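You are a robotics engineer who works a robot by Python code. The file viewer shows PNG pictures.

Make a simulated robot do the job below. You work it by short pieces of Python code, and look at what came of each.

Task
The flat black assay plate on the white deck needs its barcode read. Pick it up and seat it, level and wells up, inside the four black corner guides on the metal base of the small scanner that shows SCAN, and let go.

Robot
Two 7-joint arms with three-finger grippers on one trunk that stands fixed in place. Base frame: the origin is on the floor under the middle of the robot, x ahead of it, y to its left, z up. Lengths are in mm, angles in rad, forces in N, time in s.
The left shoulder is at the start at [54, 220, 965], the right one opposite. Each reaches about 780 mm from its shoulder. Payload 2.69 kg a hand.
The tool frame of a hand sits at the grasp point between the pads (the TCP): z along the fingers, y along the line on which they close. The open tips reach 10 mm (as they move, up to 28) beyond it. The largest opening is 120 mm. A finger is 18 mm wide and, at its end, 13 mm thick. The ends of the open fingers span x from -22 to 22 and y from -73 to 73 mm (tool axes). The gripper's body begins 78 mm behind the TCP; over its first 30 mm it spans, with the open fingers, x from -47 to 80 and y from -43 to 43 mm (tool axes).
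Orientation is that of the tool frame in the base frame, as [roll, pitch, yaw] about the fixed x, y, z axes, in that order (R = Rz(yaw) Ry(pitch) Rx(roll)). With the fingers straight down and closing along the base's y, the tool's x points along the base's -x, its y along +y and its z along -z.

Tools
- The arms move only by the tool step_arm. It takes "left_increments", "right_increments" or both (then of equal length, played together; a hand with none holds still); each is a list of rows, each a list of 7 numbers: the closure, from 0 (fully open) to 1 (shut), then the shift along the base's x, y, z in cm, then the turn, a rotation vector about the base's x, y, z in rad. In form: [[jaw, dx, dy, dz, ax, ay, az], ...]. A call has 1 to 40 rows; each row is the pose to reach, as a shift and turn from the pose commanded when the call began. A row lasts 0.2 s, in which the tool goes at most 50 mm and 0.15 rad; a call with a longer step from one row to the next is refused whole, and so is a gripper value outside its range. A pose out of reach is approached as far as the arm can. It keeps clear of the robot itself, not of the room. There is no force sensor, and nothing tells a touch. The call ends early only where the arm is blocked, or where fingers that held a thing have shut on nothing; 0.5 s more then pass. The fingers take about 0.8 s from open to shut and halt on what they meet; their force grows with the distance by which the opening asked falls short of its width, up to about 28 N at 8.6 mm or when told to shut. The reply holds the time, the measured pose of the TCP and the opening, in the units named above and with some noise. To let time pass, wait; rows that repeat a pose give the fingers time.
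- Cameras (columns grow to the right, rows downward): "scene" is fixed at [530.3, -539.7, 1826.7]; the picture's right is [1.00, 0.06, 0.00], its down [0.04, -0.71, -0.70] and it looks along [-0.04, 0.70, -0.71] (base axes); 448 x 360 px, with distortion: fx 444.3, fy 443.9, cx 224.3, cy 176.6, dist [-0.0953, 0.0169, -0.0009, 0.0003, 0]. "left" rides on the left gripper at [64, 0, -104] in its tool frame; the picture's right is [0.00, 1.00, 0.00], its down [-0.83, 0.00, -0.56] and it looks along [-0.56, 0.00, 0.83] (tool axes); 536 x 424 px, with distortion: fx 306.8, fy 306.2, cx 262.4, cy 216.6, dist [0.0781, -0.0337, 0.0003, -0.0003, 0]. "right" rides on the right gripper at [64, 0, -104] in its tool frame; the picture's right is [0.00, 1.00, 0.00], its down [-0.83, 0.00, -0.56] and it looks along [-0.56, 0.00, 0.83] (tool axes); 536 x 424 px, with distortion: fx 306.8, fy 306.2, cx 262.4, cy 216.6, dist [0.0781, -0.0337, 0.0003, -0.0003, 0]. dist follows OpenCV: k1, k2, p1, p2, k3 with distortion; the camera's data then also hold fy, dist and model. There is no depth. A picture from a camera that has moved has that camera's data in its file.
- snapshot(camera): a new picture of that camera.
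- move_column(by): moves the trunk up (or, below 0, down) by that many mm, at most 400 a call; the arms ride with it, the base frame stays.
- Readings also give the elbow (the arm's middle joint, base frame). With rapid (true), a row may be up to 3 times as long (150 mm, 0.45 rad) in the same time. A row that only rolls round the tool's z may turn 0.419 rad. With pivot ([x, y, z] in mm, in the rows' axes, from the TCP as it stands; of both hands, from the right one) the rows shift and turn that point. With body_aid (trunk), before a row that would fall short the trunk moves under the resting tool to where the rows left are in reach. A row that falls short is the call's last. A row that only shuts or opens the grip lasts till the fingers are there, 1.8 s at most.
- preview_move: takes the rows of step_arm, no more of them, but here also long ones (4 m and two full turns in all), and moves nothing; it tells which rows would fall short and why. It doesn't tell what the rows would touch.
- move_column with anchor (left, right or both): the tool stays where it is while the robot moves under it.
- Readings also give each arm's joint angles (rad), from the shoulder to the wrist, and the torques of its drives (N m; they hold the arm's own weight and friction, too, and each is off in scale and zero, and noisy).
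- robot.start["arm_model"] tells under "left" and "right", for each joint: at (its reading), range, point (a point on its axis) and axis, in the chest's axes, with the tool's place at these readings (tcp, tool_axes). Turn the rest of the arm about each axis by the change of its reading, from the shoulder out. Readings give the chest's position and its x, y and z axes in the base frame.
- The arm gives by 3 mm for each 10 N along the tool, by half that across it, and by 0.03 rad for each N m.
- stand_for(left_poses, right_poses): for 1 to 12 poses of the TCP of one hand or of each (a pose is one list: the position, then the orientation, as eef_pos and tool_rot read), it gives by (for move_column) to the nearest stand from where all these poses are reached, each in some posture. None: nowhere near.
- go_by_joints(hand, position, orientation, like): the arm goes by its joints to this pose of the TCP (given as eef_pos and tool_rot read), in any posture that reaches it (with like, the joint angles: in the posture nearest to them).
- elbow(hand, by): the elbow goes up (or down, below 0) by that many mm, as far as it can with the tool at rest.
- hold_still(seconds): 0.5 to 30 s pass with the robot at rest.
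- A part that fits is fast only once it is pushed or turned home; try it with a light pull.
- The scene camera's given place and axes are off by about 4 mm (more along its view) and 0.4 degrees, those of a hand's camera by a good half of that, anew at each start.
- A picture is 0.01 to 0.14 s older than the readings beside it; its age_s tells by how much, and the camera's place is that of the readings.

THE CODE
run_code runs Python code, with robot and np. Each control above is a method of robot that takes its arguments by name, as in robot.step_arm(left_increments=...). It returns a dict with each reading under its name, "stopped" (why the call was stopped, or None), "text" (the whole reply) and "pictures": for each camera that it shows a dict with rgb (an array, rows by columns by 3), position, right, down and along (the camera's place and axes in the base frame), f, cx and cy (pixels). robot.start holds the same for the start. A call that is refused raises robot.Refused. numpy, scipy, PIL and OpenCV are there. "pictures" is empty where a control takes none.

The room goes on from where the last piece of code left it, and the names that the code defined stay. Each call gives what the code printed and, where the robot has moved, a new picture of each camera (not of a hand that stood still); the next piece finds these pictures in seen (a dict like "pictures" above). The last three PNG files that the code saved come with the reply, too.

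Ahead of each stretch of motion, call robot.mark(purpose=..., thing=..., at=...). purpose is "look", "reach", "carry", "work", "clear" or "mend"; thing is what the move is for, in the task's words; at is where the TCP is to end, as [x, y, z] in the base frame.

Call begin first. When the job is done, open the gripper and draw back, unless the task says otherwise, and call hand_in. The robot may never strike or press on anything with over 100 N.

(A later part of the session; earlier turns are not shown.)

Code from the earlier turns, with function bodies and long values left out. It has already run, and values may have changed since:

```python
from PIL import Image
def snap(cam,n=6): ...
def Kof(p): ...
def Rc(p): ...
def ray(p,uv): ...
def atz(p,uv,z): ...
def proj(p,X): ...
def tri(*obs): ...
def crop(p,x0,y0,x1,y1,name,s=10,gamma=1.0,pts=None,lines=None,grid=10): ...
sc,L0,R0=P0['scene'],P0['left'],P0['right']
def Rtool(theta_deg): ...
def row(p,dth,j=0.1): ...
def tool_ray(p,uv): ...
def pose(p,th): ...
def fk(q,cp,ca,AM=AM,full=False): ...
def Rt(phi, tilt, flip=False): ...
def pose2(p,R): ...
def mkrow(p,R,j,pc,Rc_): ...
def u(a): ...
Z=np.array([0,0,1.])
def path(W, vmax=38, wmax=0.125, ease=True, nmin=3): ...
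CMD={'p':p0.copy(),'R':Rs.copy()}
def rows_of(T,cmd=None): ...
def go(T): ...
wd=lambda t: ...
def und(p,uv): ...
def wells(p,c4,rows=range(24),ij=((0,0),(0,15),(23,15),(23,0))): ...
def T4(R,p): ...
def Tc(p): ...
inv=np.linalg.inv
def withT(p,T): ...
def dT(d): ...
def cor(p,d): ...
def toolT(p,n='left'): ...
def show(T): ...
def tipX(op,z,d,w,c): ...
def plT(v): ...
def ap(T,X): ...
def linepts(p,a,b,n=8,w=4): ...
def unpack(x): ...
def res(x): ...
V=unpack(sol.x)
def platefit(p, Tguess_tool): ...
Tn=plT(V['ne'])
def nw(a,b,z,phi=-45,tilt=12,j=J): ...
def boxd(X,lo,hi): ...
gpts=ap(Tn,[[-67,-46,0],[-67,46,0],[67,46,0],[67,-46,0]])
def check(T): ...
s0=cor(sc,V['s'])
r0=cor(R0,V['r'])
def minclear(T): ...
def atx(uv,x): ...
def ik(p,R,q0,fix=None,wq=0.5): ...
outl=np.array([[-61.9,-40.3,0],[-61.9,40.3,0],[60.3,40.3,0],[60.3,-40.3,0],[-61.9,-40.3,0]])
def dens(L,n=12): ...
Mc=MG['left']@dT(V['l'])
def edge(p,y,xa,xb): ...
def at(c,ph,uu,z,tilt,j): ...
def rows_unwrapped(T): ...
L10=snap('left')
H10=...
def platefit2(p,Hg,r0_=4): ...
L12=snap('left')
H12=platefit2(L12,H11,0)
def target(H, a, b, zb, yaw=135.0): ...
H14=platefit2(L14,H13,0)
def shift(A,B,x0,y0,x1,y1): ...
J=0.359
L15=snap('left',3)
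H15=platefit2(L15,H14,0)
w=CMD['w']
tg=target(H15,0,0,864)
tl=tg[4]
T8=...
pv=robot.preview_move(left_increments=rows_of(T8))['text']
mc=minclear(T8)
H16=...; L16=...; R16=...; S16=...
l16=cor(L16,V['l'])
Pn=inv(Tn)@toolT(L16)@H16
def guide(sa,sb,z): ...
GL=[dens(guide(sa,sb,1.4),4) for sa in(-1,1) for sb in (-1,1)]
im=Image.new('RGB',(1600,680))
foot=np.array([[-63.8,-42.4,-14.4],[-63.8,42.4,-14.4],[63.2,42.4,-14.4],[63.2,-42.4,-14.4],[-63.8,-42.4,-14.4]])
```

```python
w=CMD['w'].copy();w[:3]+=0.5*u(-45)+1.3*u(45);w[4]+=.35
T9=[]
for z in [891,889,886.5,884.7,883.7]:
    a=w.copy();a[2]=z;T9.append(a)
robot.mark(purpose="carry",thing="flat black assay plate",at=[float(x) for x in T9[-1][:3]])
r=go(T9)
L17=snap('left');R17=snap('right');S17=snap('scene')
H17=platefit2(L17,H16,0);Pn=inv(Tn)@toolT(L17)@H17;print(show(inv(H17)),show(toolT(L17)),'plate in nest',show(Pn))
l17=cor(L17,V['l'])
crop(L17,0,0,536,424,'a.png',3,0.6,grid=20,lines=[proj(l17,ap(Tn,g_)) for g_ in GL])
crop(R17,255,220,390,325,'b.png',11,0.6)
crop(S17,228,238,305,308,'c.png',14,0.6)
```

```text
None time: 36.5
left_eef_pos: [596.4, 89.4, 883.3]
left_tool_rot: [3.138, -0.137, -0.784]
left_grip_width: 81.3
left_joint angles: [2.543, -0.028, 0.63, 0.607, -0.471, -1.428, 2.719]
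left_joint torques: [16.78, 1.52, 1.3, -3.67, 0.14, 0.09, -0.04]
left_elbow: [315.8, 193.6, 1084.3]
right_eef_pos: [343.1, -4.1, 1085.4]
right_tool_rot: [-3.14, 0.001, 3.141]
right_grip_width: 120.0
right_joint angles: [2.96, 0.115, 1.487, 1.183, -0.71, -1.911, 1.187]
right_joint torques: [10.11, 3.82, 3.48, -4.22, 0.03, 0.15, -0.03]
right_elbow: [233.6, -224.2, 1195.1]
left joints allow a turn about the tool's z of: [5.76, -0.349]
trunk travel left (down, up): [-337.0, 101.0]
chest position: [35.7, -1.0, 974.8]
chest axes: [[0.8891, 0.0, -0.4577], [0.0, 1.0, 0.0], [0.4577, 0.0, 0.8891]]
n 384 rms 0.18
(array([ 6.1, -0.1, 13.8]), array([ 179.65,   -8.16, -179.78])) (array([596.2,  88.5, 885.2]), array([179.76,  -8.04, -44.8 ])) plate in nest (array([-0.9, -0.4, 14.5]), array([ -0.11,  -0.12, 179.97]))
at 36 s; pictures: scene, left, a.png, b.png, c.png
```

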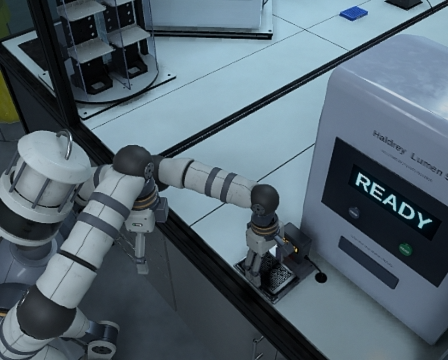

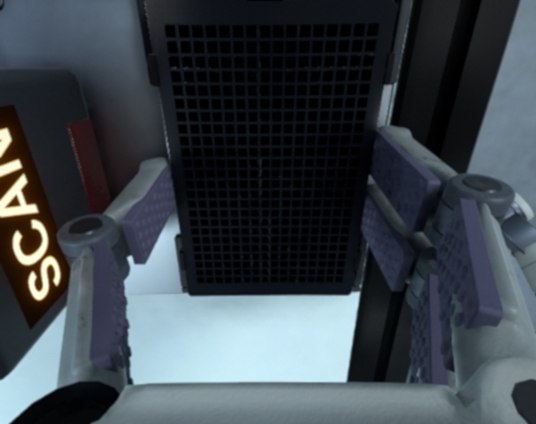

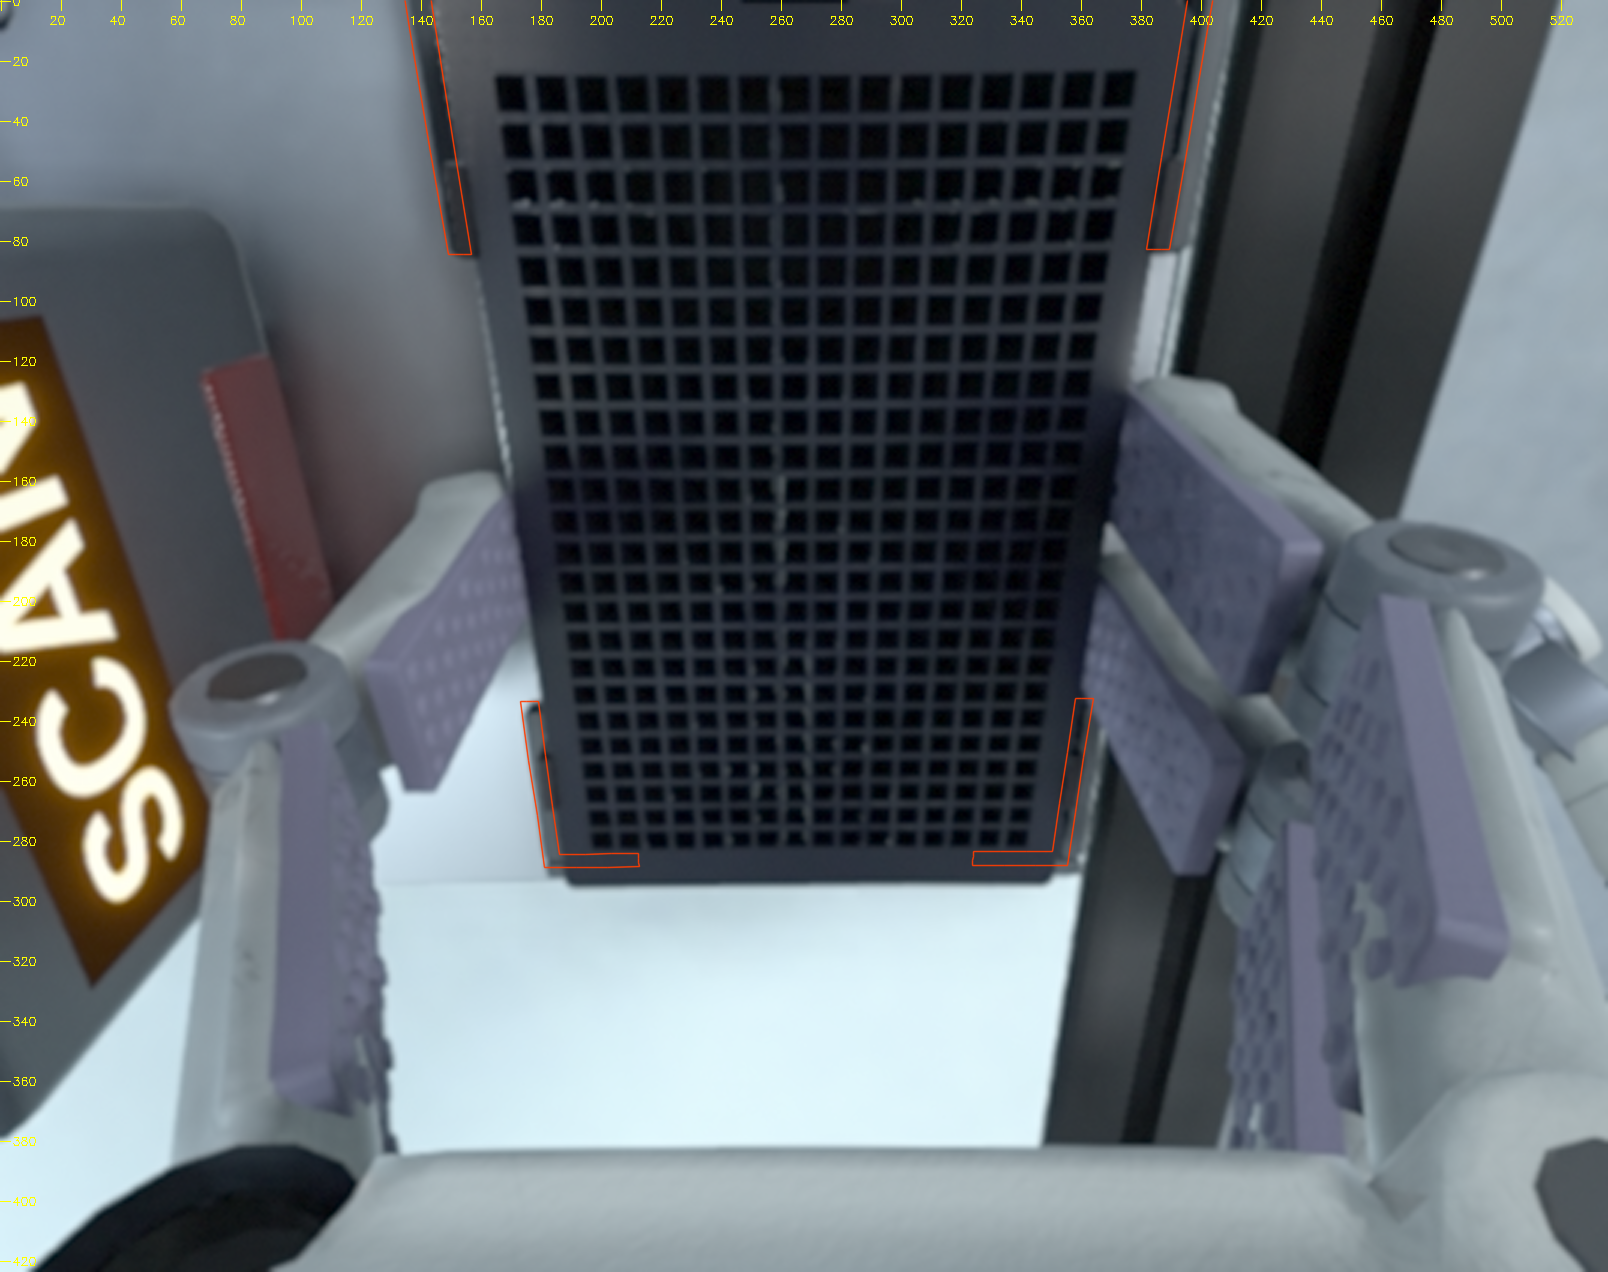

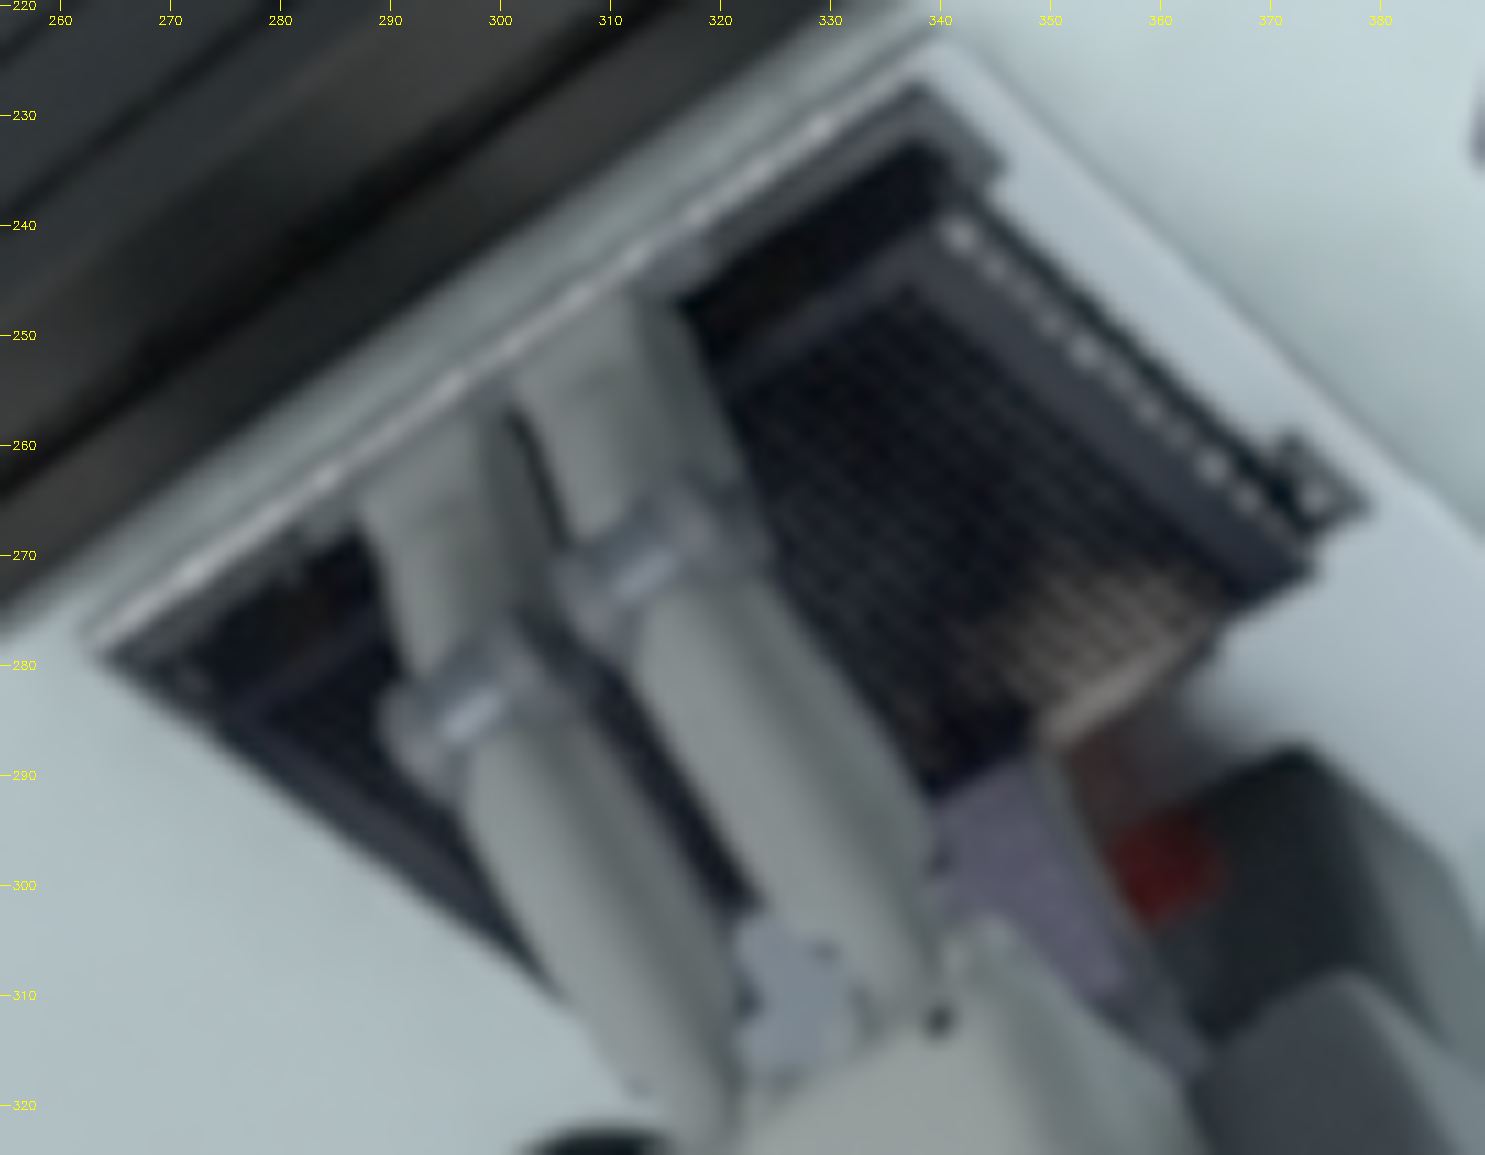

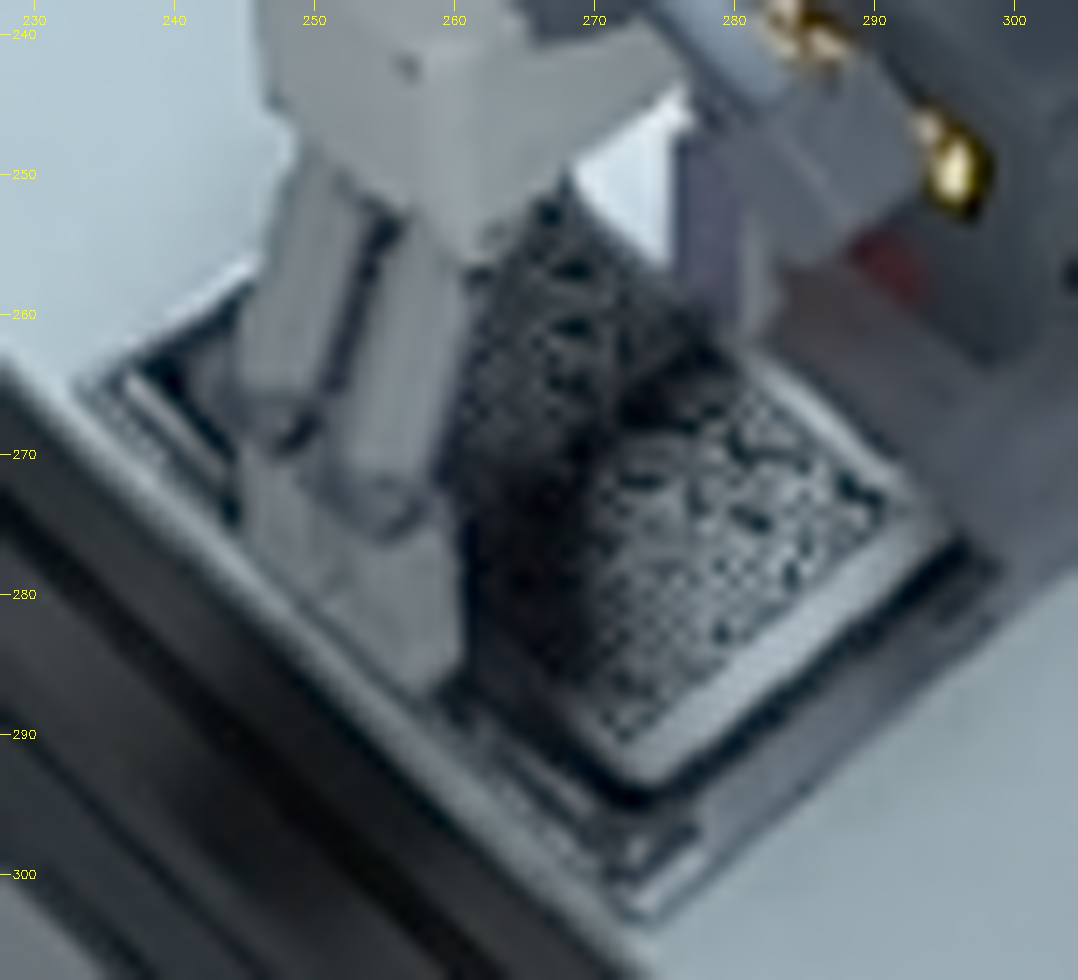

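```python
im=Image.new('RGB',(1440,1600))
for i,bx in enumerate([(115,0,205,100),(355,0,445,100),(140,210,230,310),(310,210,400,310)]):
    crop(L17,*bx,'t1.png',8,.55);im.paste(Image.open('t1.png'),(720*(i%2),800*(i//2)))
import os;os.remove('t1.png');im.save('a.png')
c17=withT(L17,inv(H17)@Mc)
g_=L17['rgb'].mean(2)
for y in [5,25,45,70,100]: print(y,g_[y,132:152].round().astype(int),'|',g_[y,386:412].round().astype(int))
for y in [245,280,288]: print(y,g_[y,172:190].round().astype(int),'|',g_[y,348:370].round().astype(int))
# base thickness, seen beside the plate when it lay on the deck
c10=withT(L10,inv(H10)@Mc);c12=withT(L12,inv(H12)@Mc);print(tri((c10,(31,226.5)),(c12,(16,221))))
```

```text
5 [80 75 72 69 59 44 34 32 33 34 33 34 48 65 62 55 51 50 50 50] | [23 23 23 23 23 23 23 24 24 25 25 22 14 12 19 34 47 56 60 62 63 64 64 66 74 68]
25 [94 89 85 81 77 74 72 63 44 24 16 14 13 12 13 31 48 49 46 45] | [23 23 22 23 23 23 23 22 14  6  7 22 39 49 55 57 59 60 61 60 73 85 60 22 10  7]
45 [87 83 81 78 76 74 72 70 68 65 59 44 25 13 10 10 10 10 15 23] | [22 22 23 23 21 13  5 13 30 43 48 52 54 55 55 56 78 96 68 26 12  8  5  5  5  5]
70 [84 84 82 82 80 78 75 72 70 68 65 64 61 62 57 44 24 15 18 18] | [15 20 23 23 24 28 40 50 53 54 53 58 64 51 27 13  9  5  5  4  5  5  8 14 18 18]
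100 [69 68 69 69 70 70 70 69 69 70 69 70 70 69 69 68 66 65 63 62] | [147 147 139 113  91 106 116  92  50  17   7   4   3   3   3   3   5  10  13  14  15  15  15  15  16  16]
245 [196 193 175 128  76  56  55  55  53  48  35  26  25  26  25  25  25  25] | [16 17 17 17 15 15 14 15 15 13  9  6 14 24 28 29 29 35 61 81 66 56]
280 [172 170 168 166 164 163 162 148 107  67  53  52  51  47  36  27  23  23] | [22 23 22 22 23 24 29 39 42 45 45 46 54 67 66 44 21 13 12 12 13 16]
288 [166 166 164 163 161 159 158 158 152 128  83  49  43  43  41  35  27  23] | [22 22 24 37 53 57 57 57 56 55 55 68 78 56 26 16 16 16 16 17 18 19]
(array([  22.4, -114.4,   -6.7]), [0.0, 0.0])
at 36 s; pictures: a.png
```

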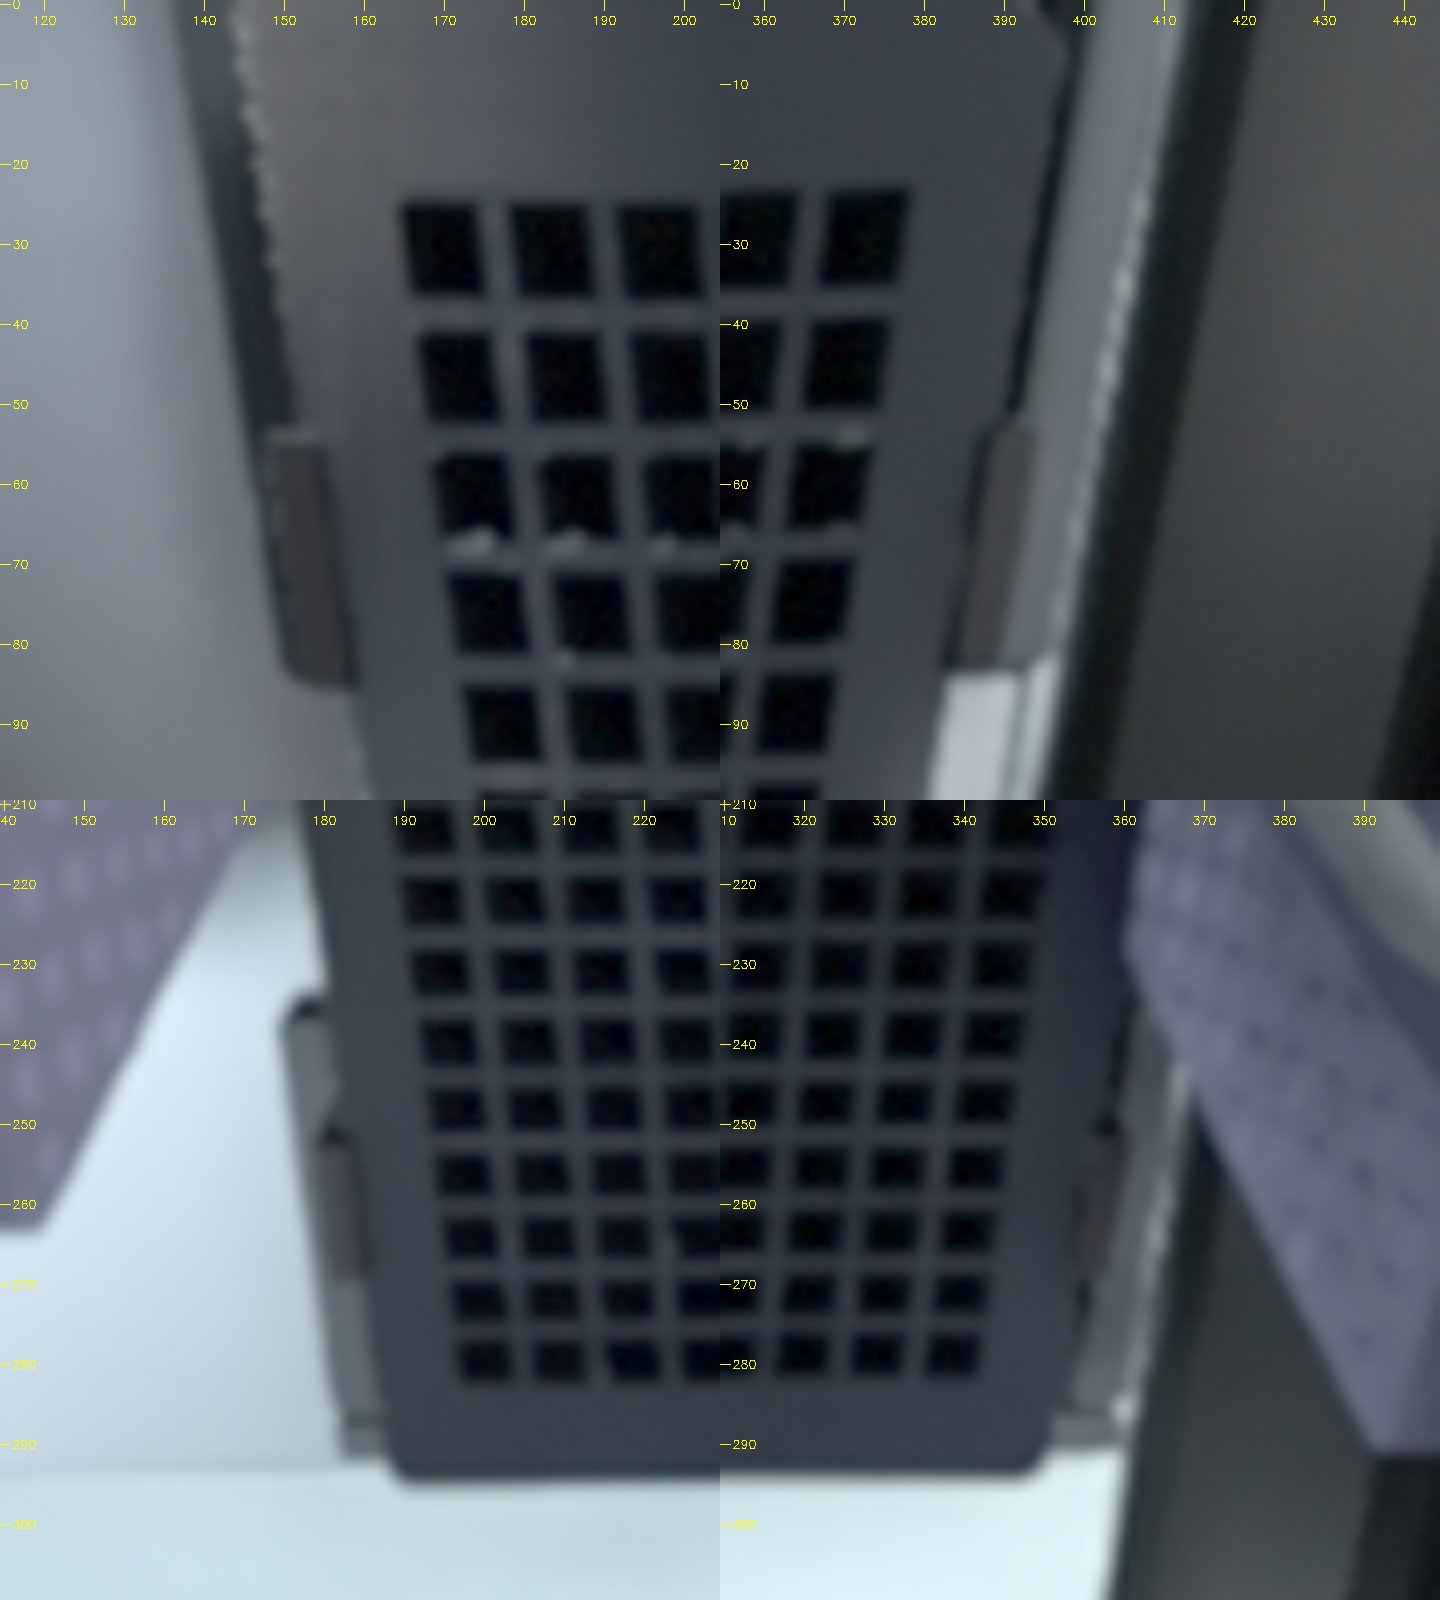

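```python
for z in [-10,-11.4,-13,-14.4]:
    print(z,[atz(c17,uv,z)[:2].round(1).tolist() for uv in [(139.7,25),(405.3,25),(149.7,83),(396.3,82.3),(174,236.5),(182.2,291.6),(359,290.6)]])
for z in [-12,-14.4,-16]: print('base edge',z,atz(c17,(160,293),z).round(1))
```

```text
-10 [[-54.2, -46.8], [-53.7, 48.4], [-35.5, -46.6], [-35.1, 48.9], [33.1, -46.6], [67.1, -46.5], [67.1, 48.4]]
-11.4 [[-54.3, -47.2], [-53.8, 48.9], [-35.4, -47.1], [-35.1, 49.5], [33.9, -47.1], [68.3, -47.0], [68.3, 48.9]]
-13 [[-54.5, -47.7], [-53.9, 49.5], [-35.3, -47.6], [-35.0, 50.1], [34.8, -47.6], [69.6, -47.5], [69.6, 49.6]]
-14.4 [[-54.6, -48.2], [-54.1, 50.1], [-35.3, -48.1], [-34.9, 50.7], [35.6, -48.1], [70.7, -47.9], [70.8, 50.1]]
base edge -12 [ 69.5 -59.2 -12. ]
base edge -14.4 [ 71.5 -60.2 -14.4]
base edge -16 [ 72.8 -60.9 -16. ]
at 36 s; pictures: none, as the robot has not moved
```

```python
w=CMD['w'].copy();w[5]=.225
def off(a,b,z,j): x=w.copy();x[:3]+=a*u(-45)+b*u(45)+z*Z;x[5]=j;return x
T10=np.vstack([w,path([w,off(-3,-.7,16,.225),off(-38,-14,58,.2),off(-85,-35,110,0)],vmax=26)])
print(T10.round(1),[wd(t) for t in T10])
pv=robot.preview_move(left_increments=rows_of(T10))['text'];print(pv)
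if pv.startswith('every'):
    robot.mark(purpose="clear",thing="flat black assay plate",at=[float(x) for x in T10[-1][:3]])
    r=go(T10)
    L18=snap('left');R18=snap('right');S18=snap('scene');l18=cor(L18,V['l'])
    crop(L18,0,0,400,260,'a.png',4,0.6,grid=20)
    crop(R18,250,210,420,370,'b.png',8,0.6)
    crop(S18,225,215,335,315,'c.png',10,0.6)
```

```text
[[598.   89.1 883.7 135.2  -7.9   0.2]
 [597.1  89.7 891.8 135.2  -7.9   0.2]
 [592.4  92.2 907.  135.2  -7.9   0.2]
 [577.7  99.  925.1 135.2  -7.9   0.2]
 [561.2 106.  941.7 135.2  -7.9   0.2]
 [545.6 112.4 959.4 135.2  -7.9   0.2]
 [529.6 118.5 976.7 135.2  -7.9   0.1]
 [518.7 122.5 988.1 135.2  -7.9   0. ]
 [513.1 124.4 993.7 135.2  -7.9  -0. ]] [551, 552, 551, 542, 531, 522, 515, 510, 507]
every row is in reach
None time: 39.2
left_eef_pos: [512.8, 126.0, 993.3]
left_tool_rot: [3.141, -0.138, -0.785]
left_grip_width: 120.2
left_joint angles: [2.962, 0.199, 0.693, 1.098, -0.496, -1.464, 2.843]
left_joint torques: [13.87, 0.51, 2.57, -5.02, 0.1, 0.13, -0.09]
left_elbow: [248.3, 259.2, 1180.1]
right_eef_pos: [343.2, -4.1, 1085.4]
right_tool_rot: [-3.14, 0.001, 3.141]
right_grip_width: 120.0
right_joint angles: [2.962, 0.115, 1.489, 1.182, -0.71, -1.913, 1.187]
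right_joint torques: [10.87, 3.17, 3.27, -4.09, 0.03, 0.09, -0.03]
right_elbow: [231.5, -225.8, 1192.5]
left joints allow a turn about the tool's z of: [6.109, -0.175]
trunk travel left (down, up): [-337.0, 101.0]
chest position: [35.9, -1.0, 974.3]
chest axes: [[0.8887, 0.0, -0.4586], [0.0, 1.0, 0.0], [0.4586, 0.0, 0.8887]]
at 39 s; pictures: scene, left, a.png, b.png, c.png
```

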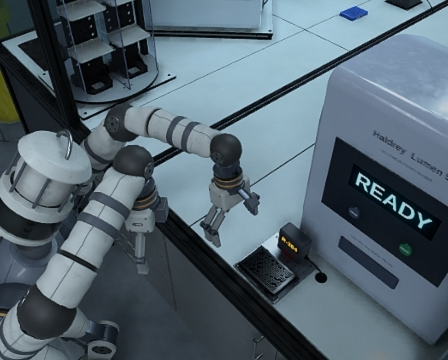

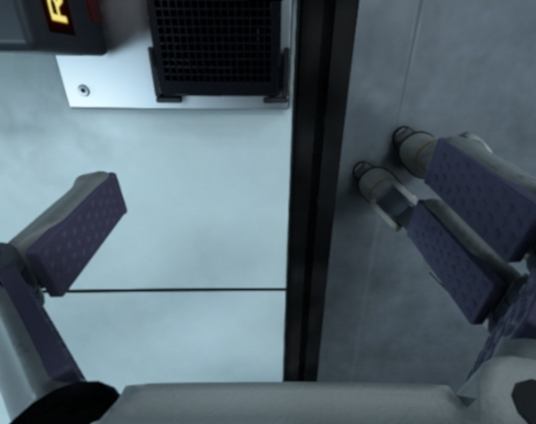

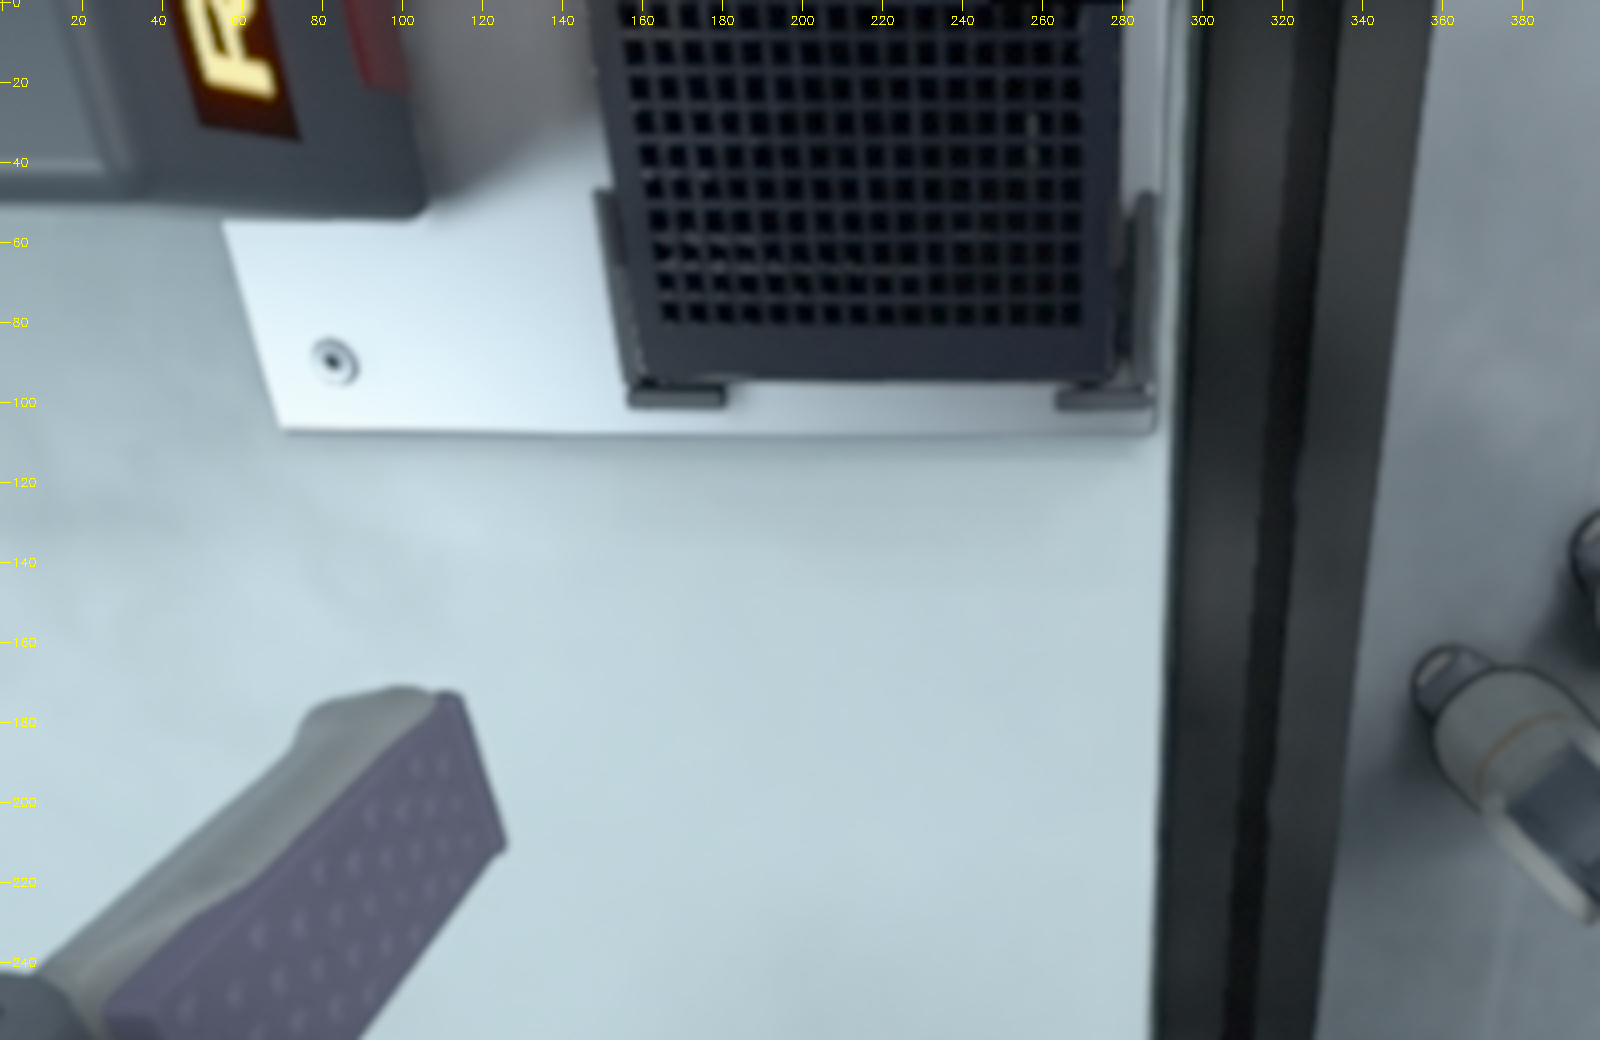

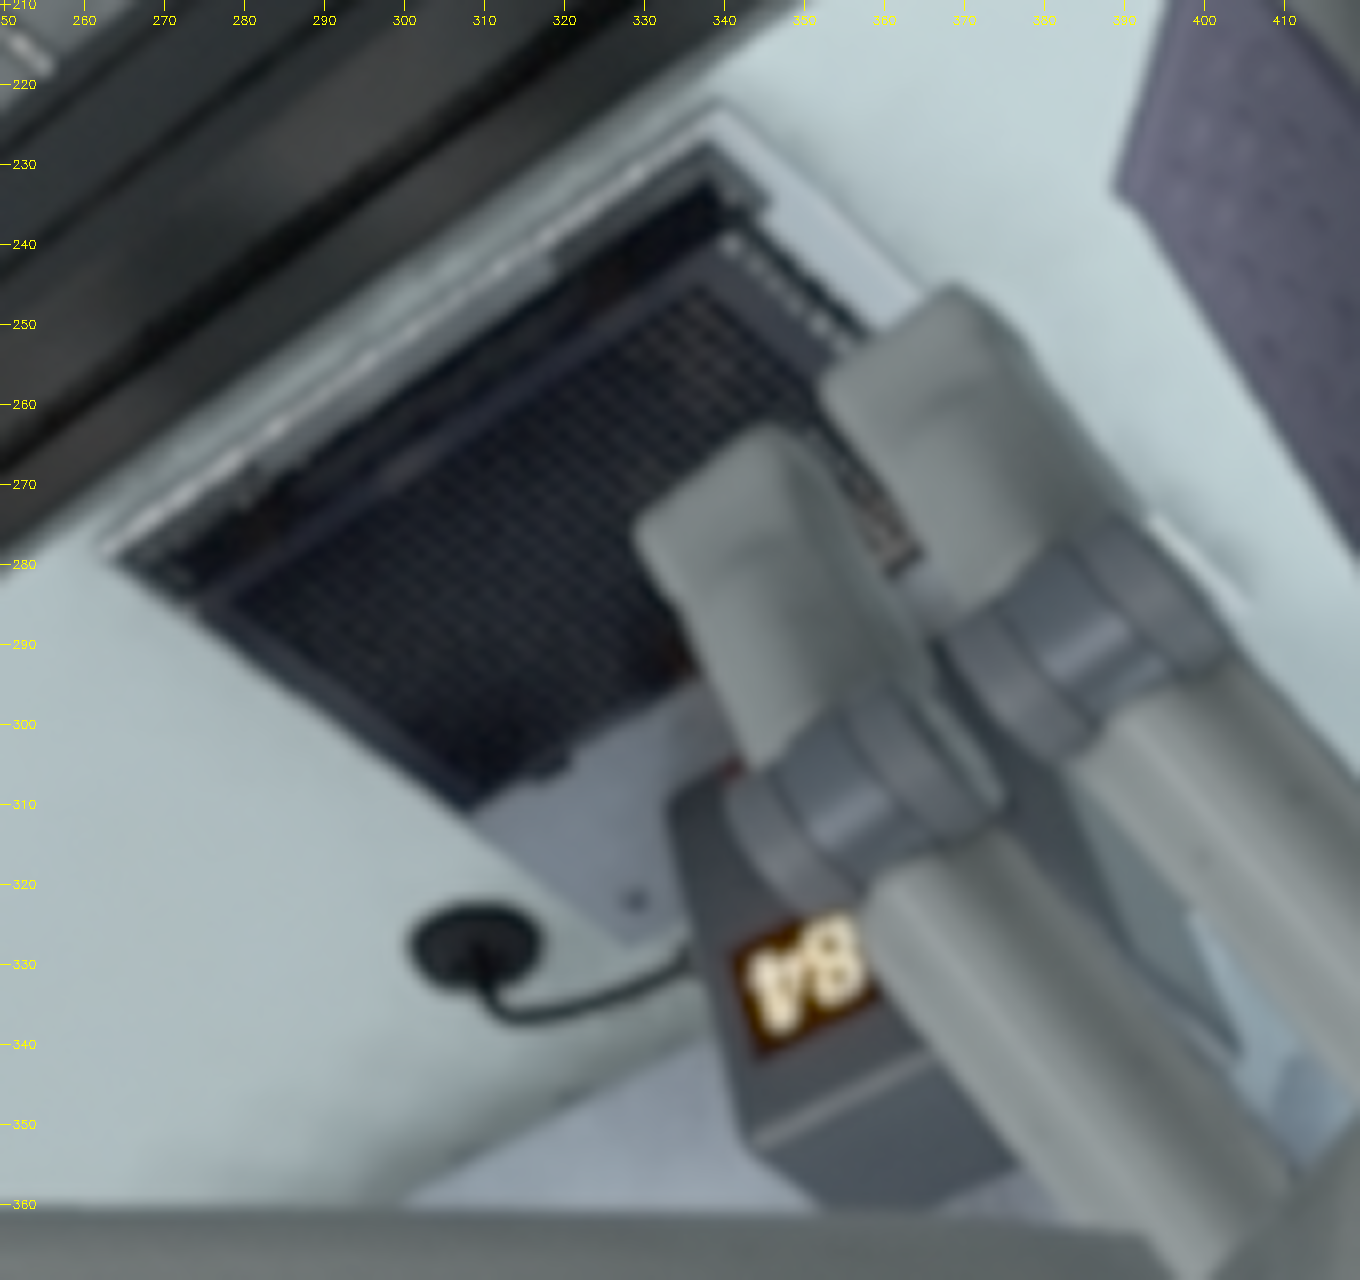

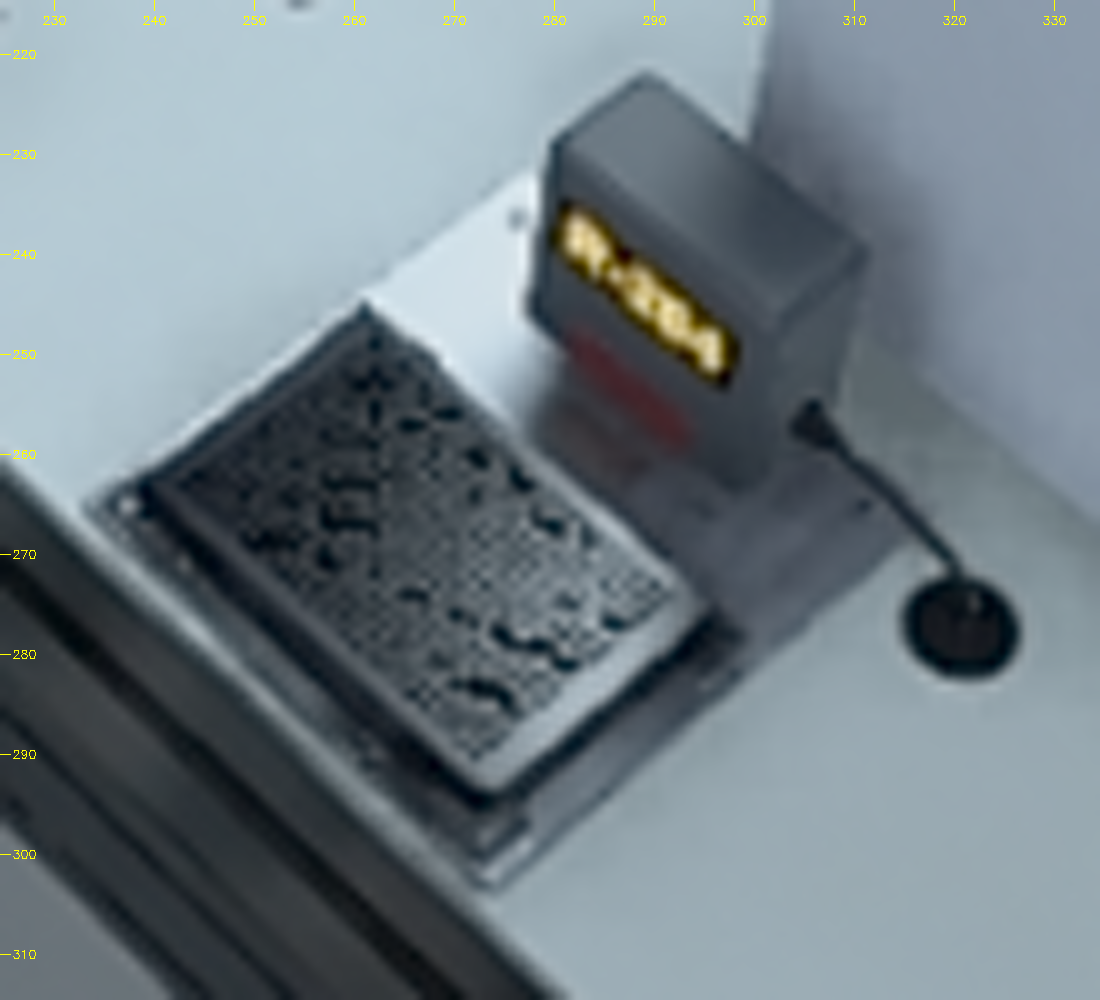

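```python
Rm,tv,O,U=wells(L18,[(158.5,12.5),(267.7,13.5),(267.5,78.3),(167,77.5)],range(15,24),((15,0),(15,15),(23,15),(23,0)))
print('plate in nest',show(inv(Tn)@Tc(l18)@T4(Rm,tv)))
crop(S18,270,222,310,262,'a.png',20,1.3)
```

```text
n 139 rms 0.16
plate in nest (array([-0.8,  0.5, 12.7]), array([ -0.06,  -0.18, 179.98]))
at 39 s; pictures: a.png
```

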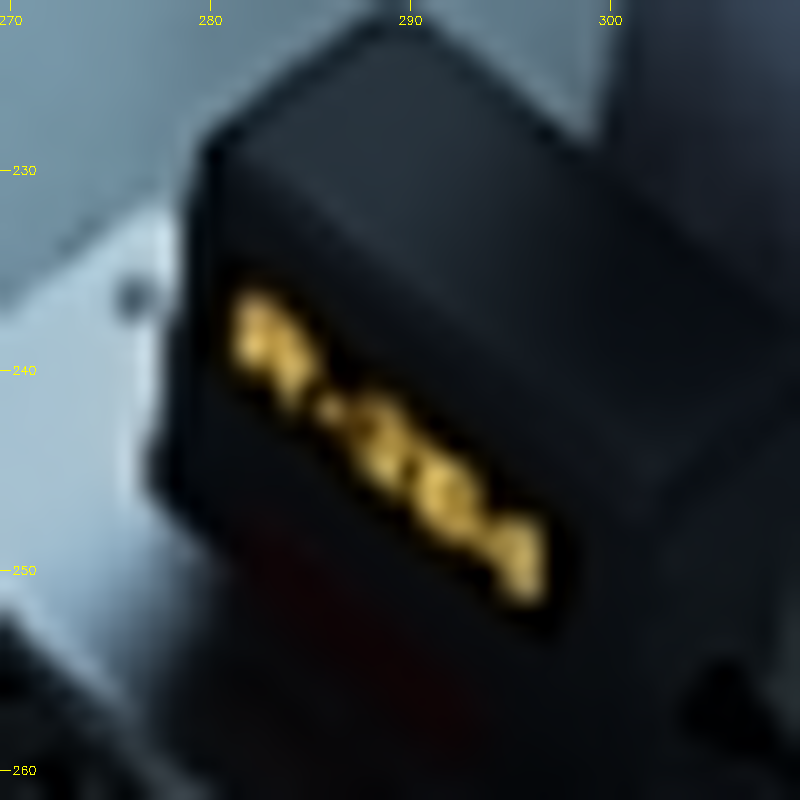

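Request:
hand_in()

```text
Handed in.
```

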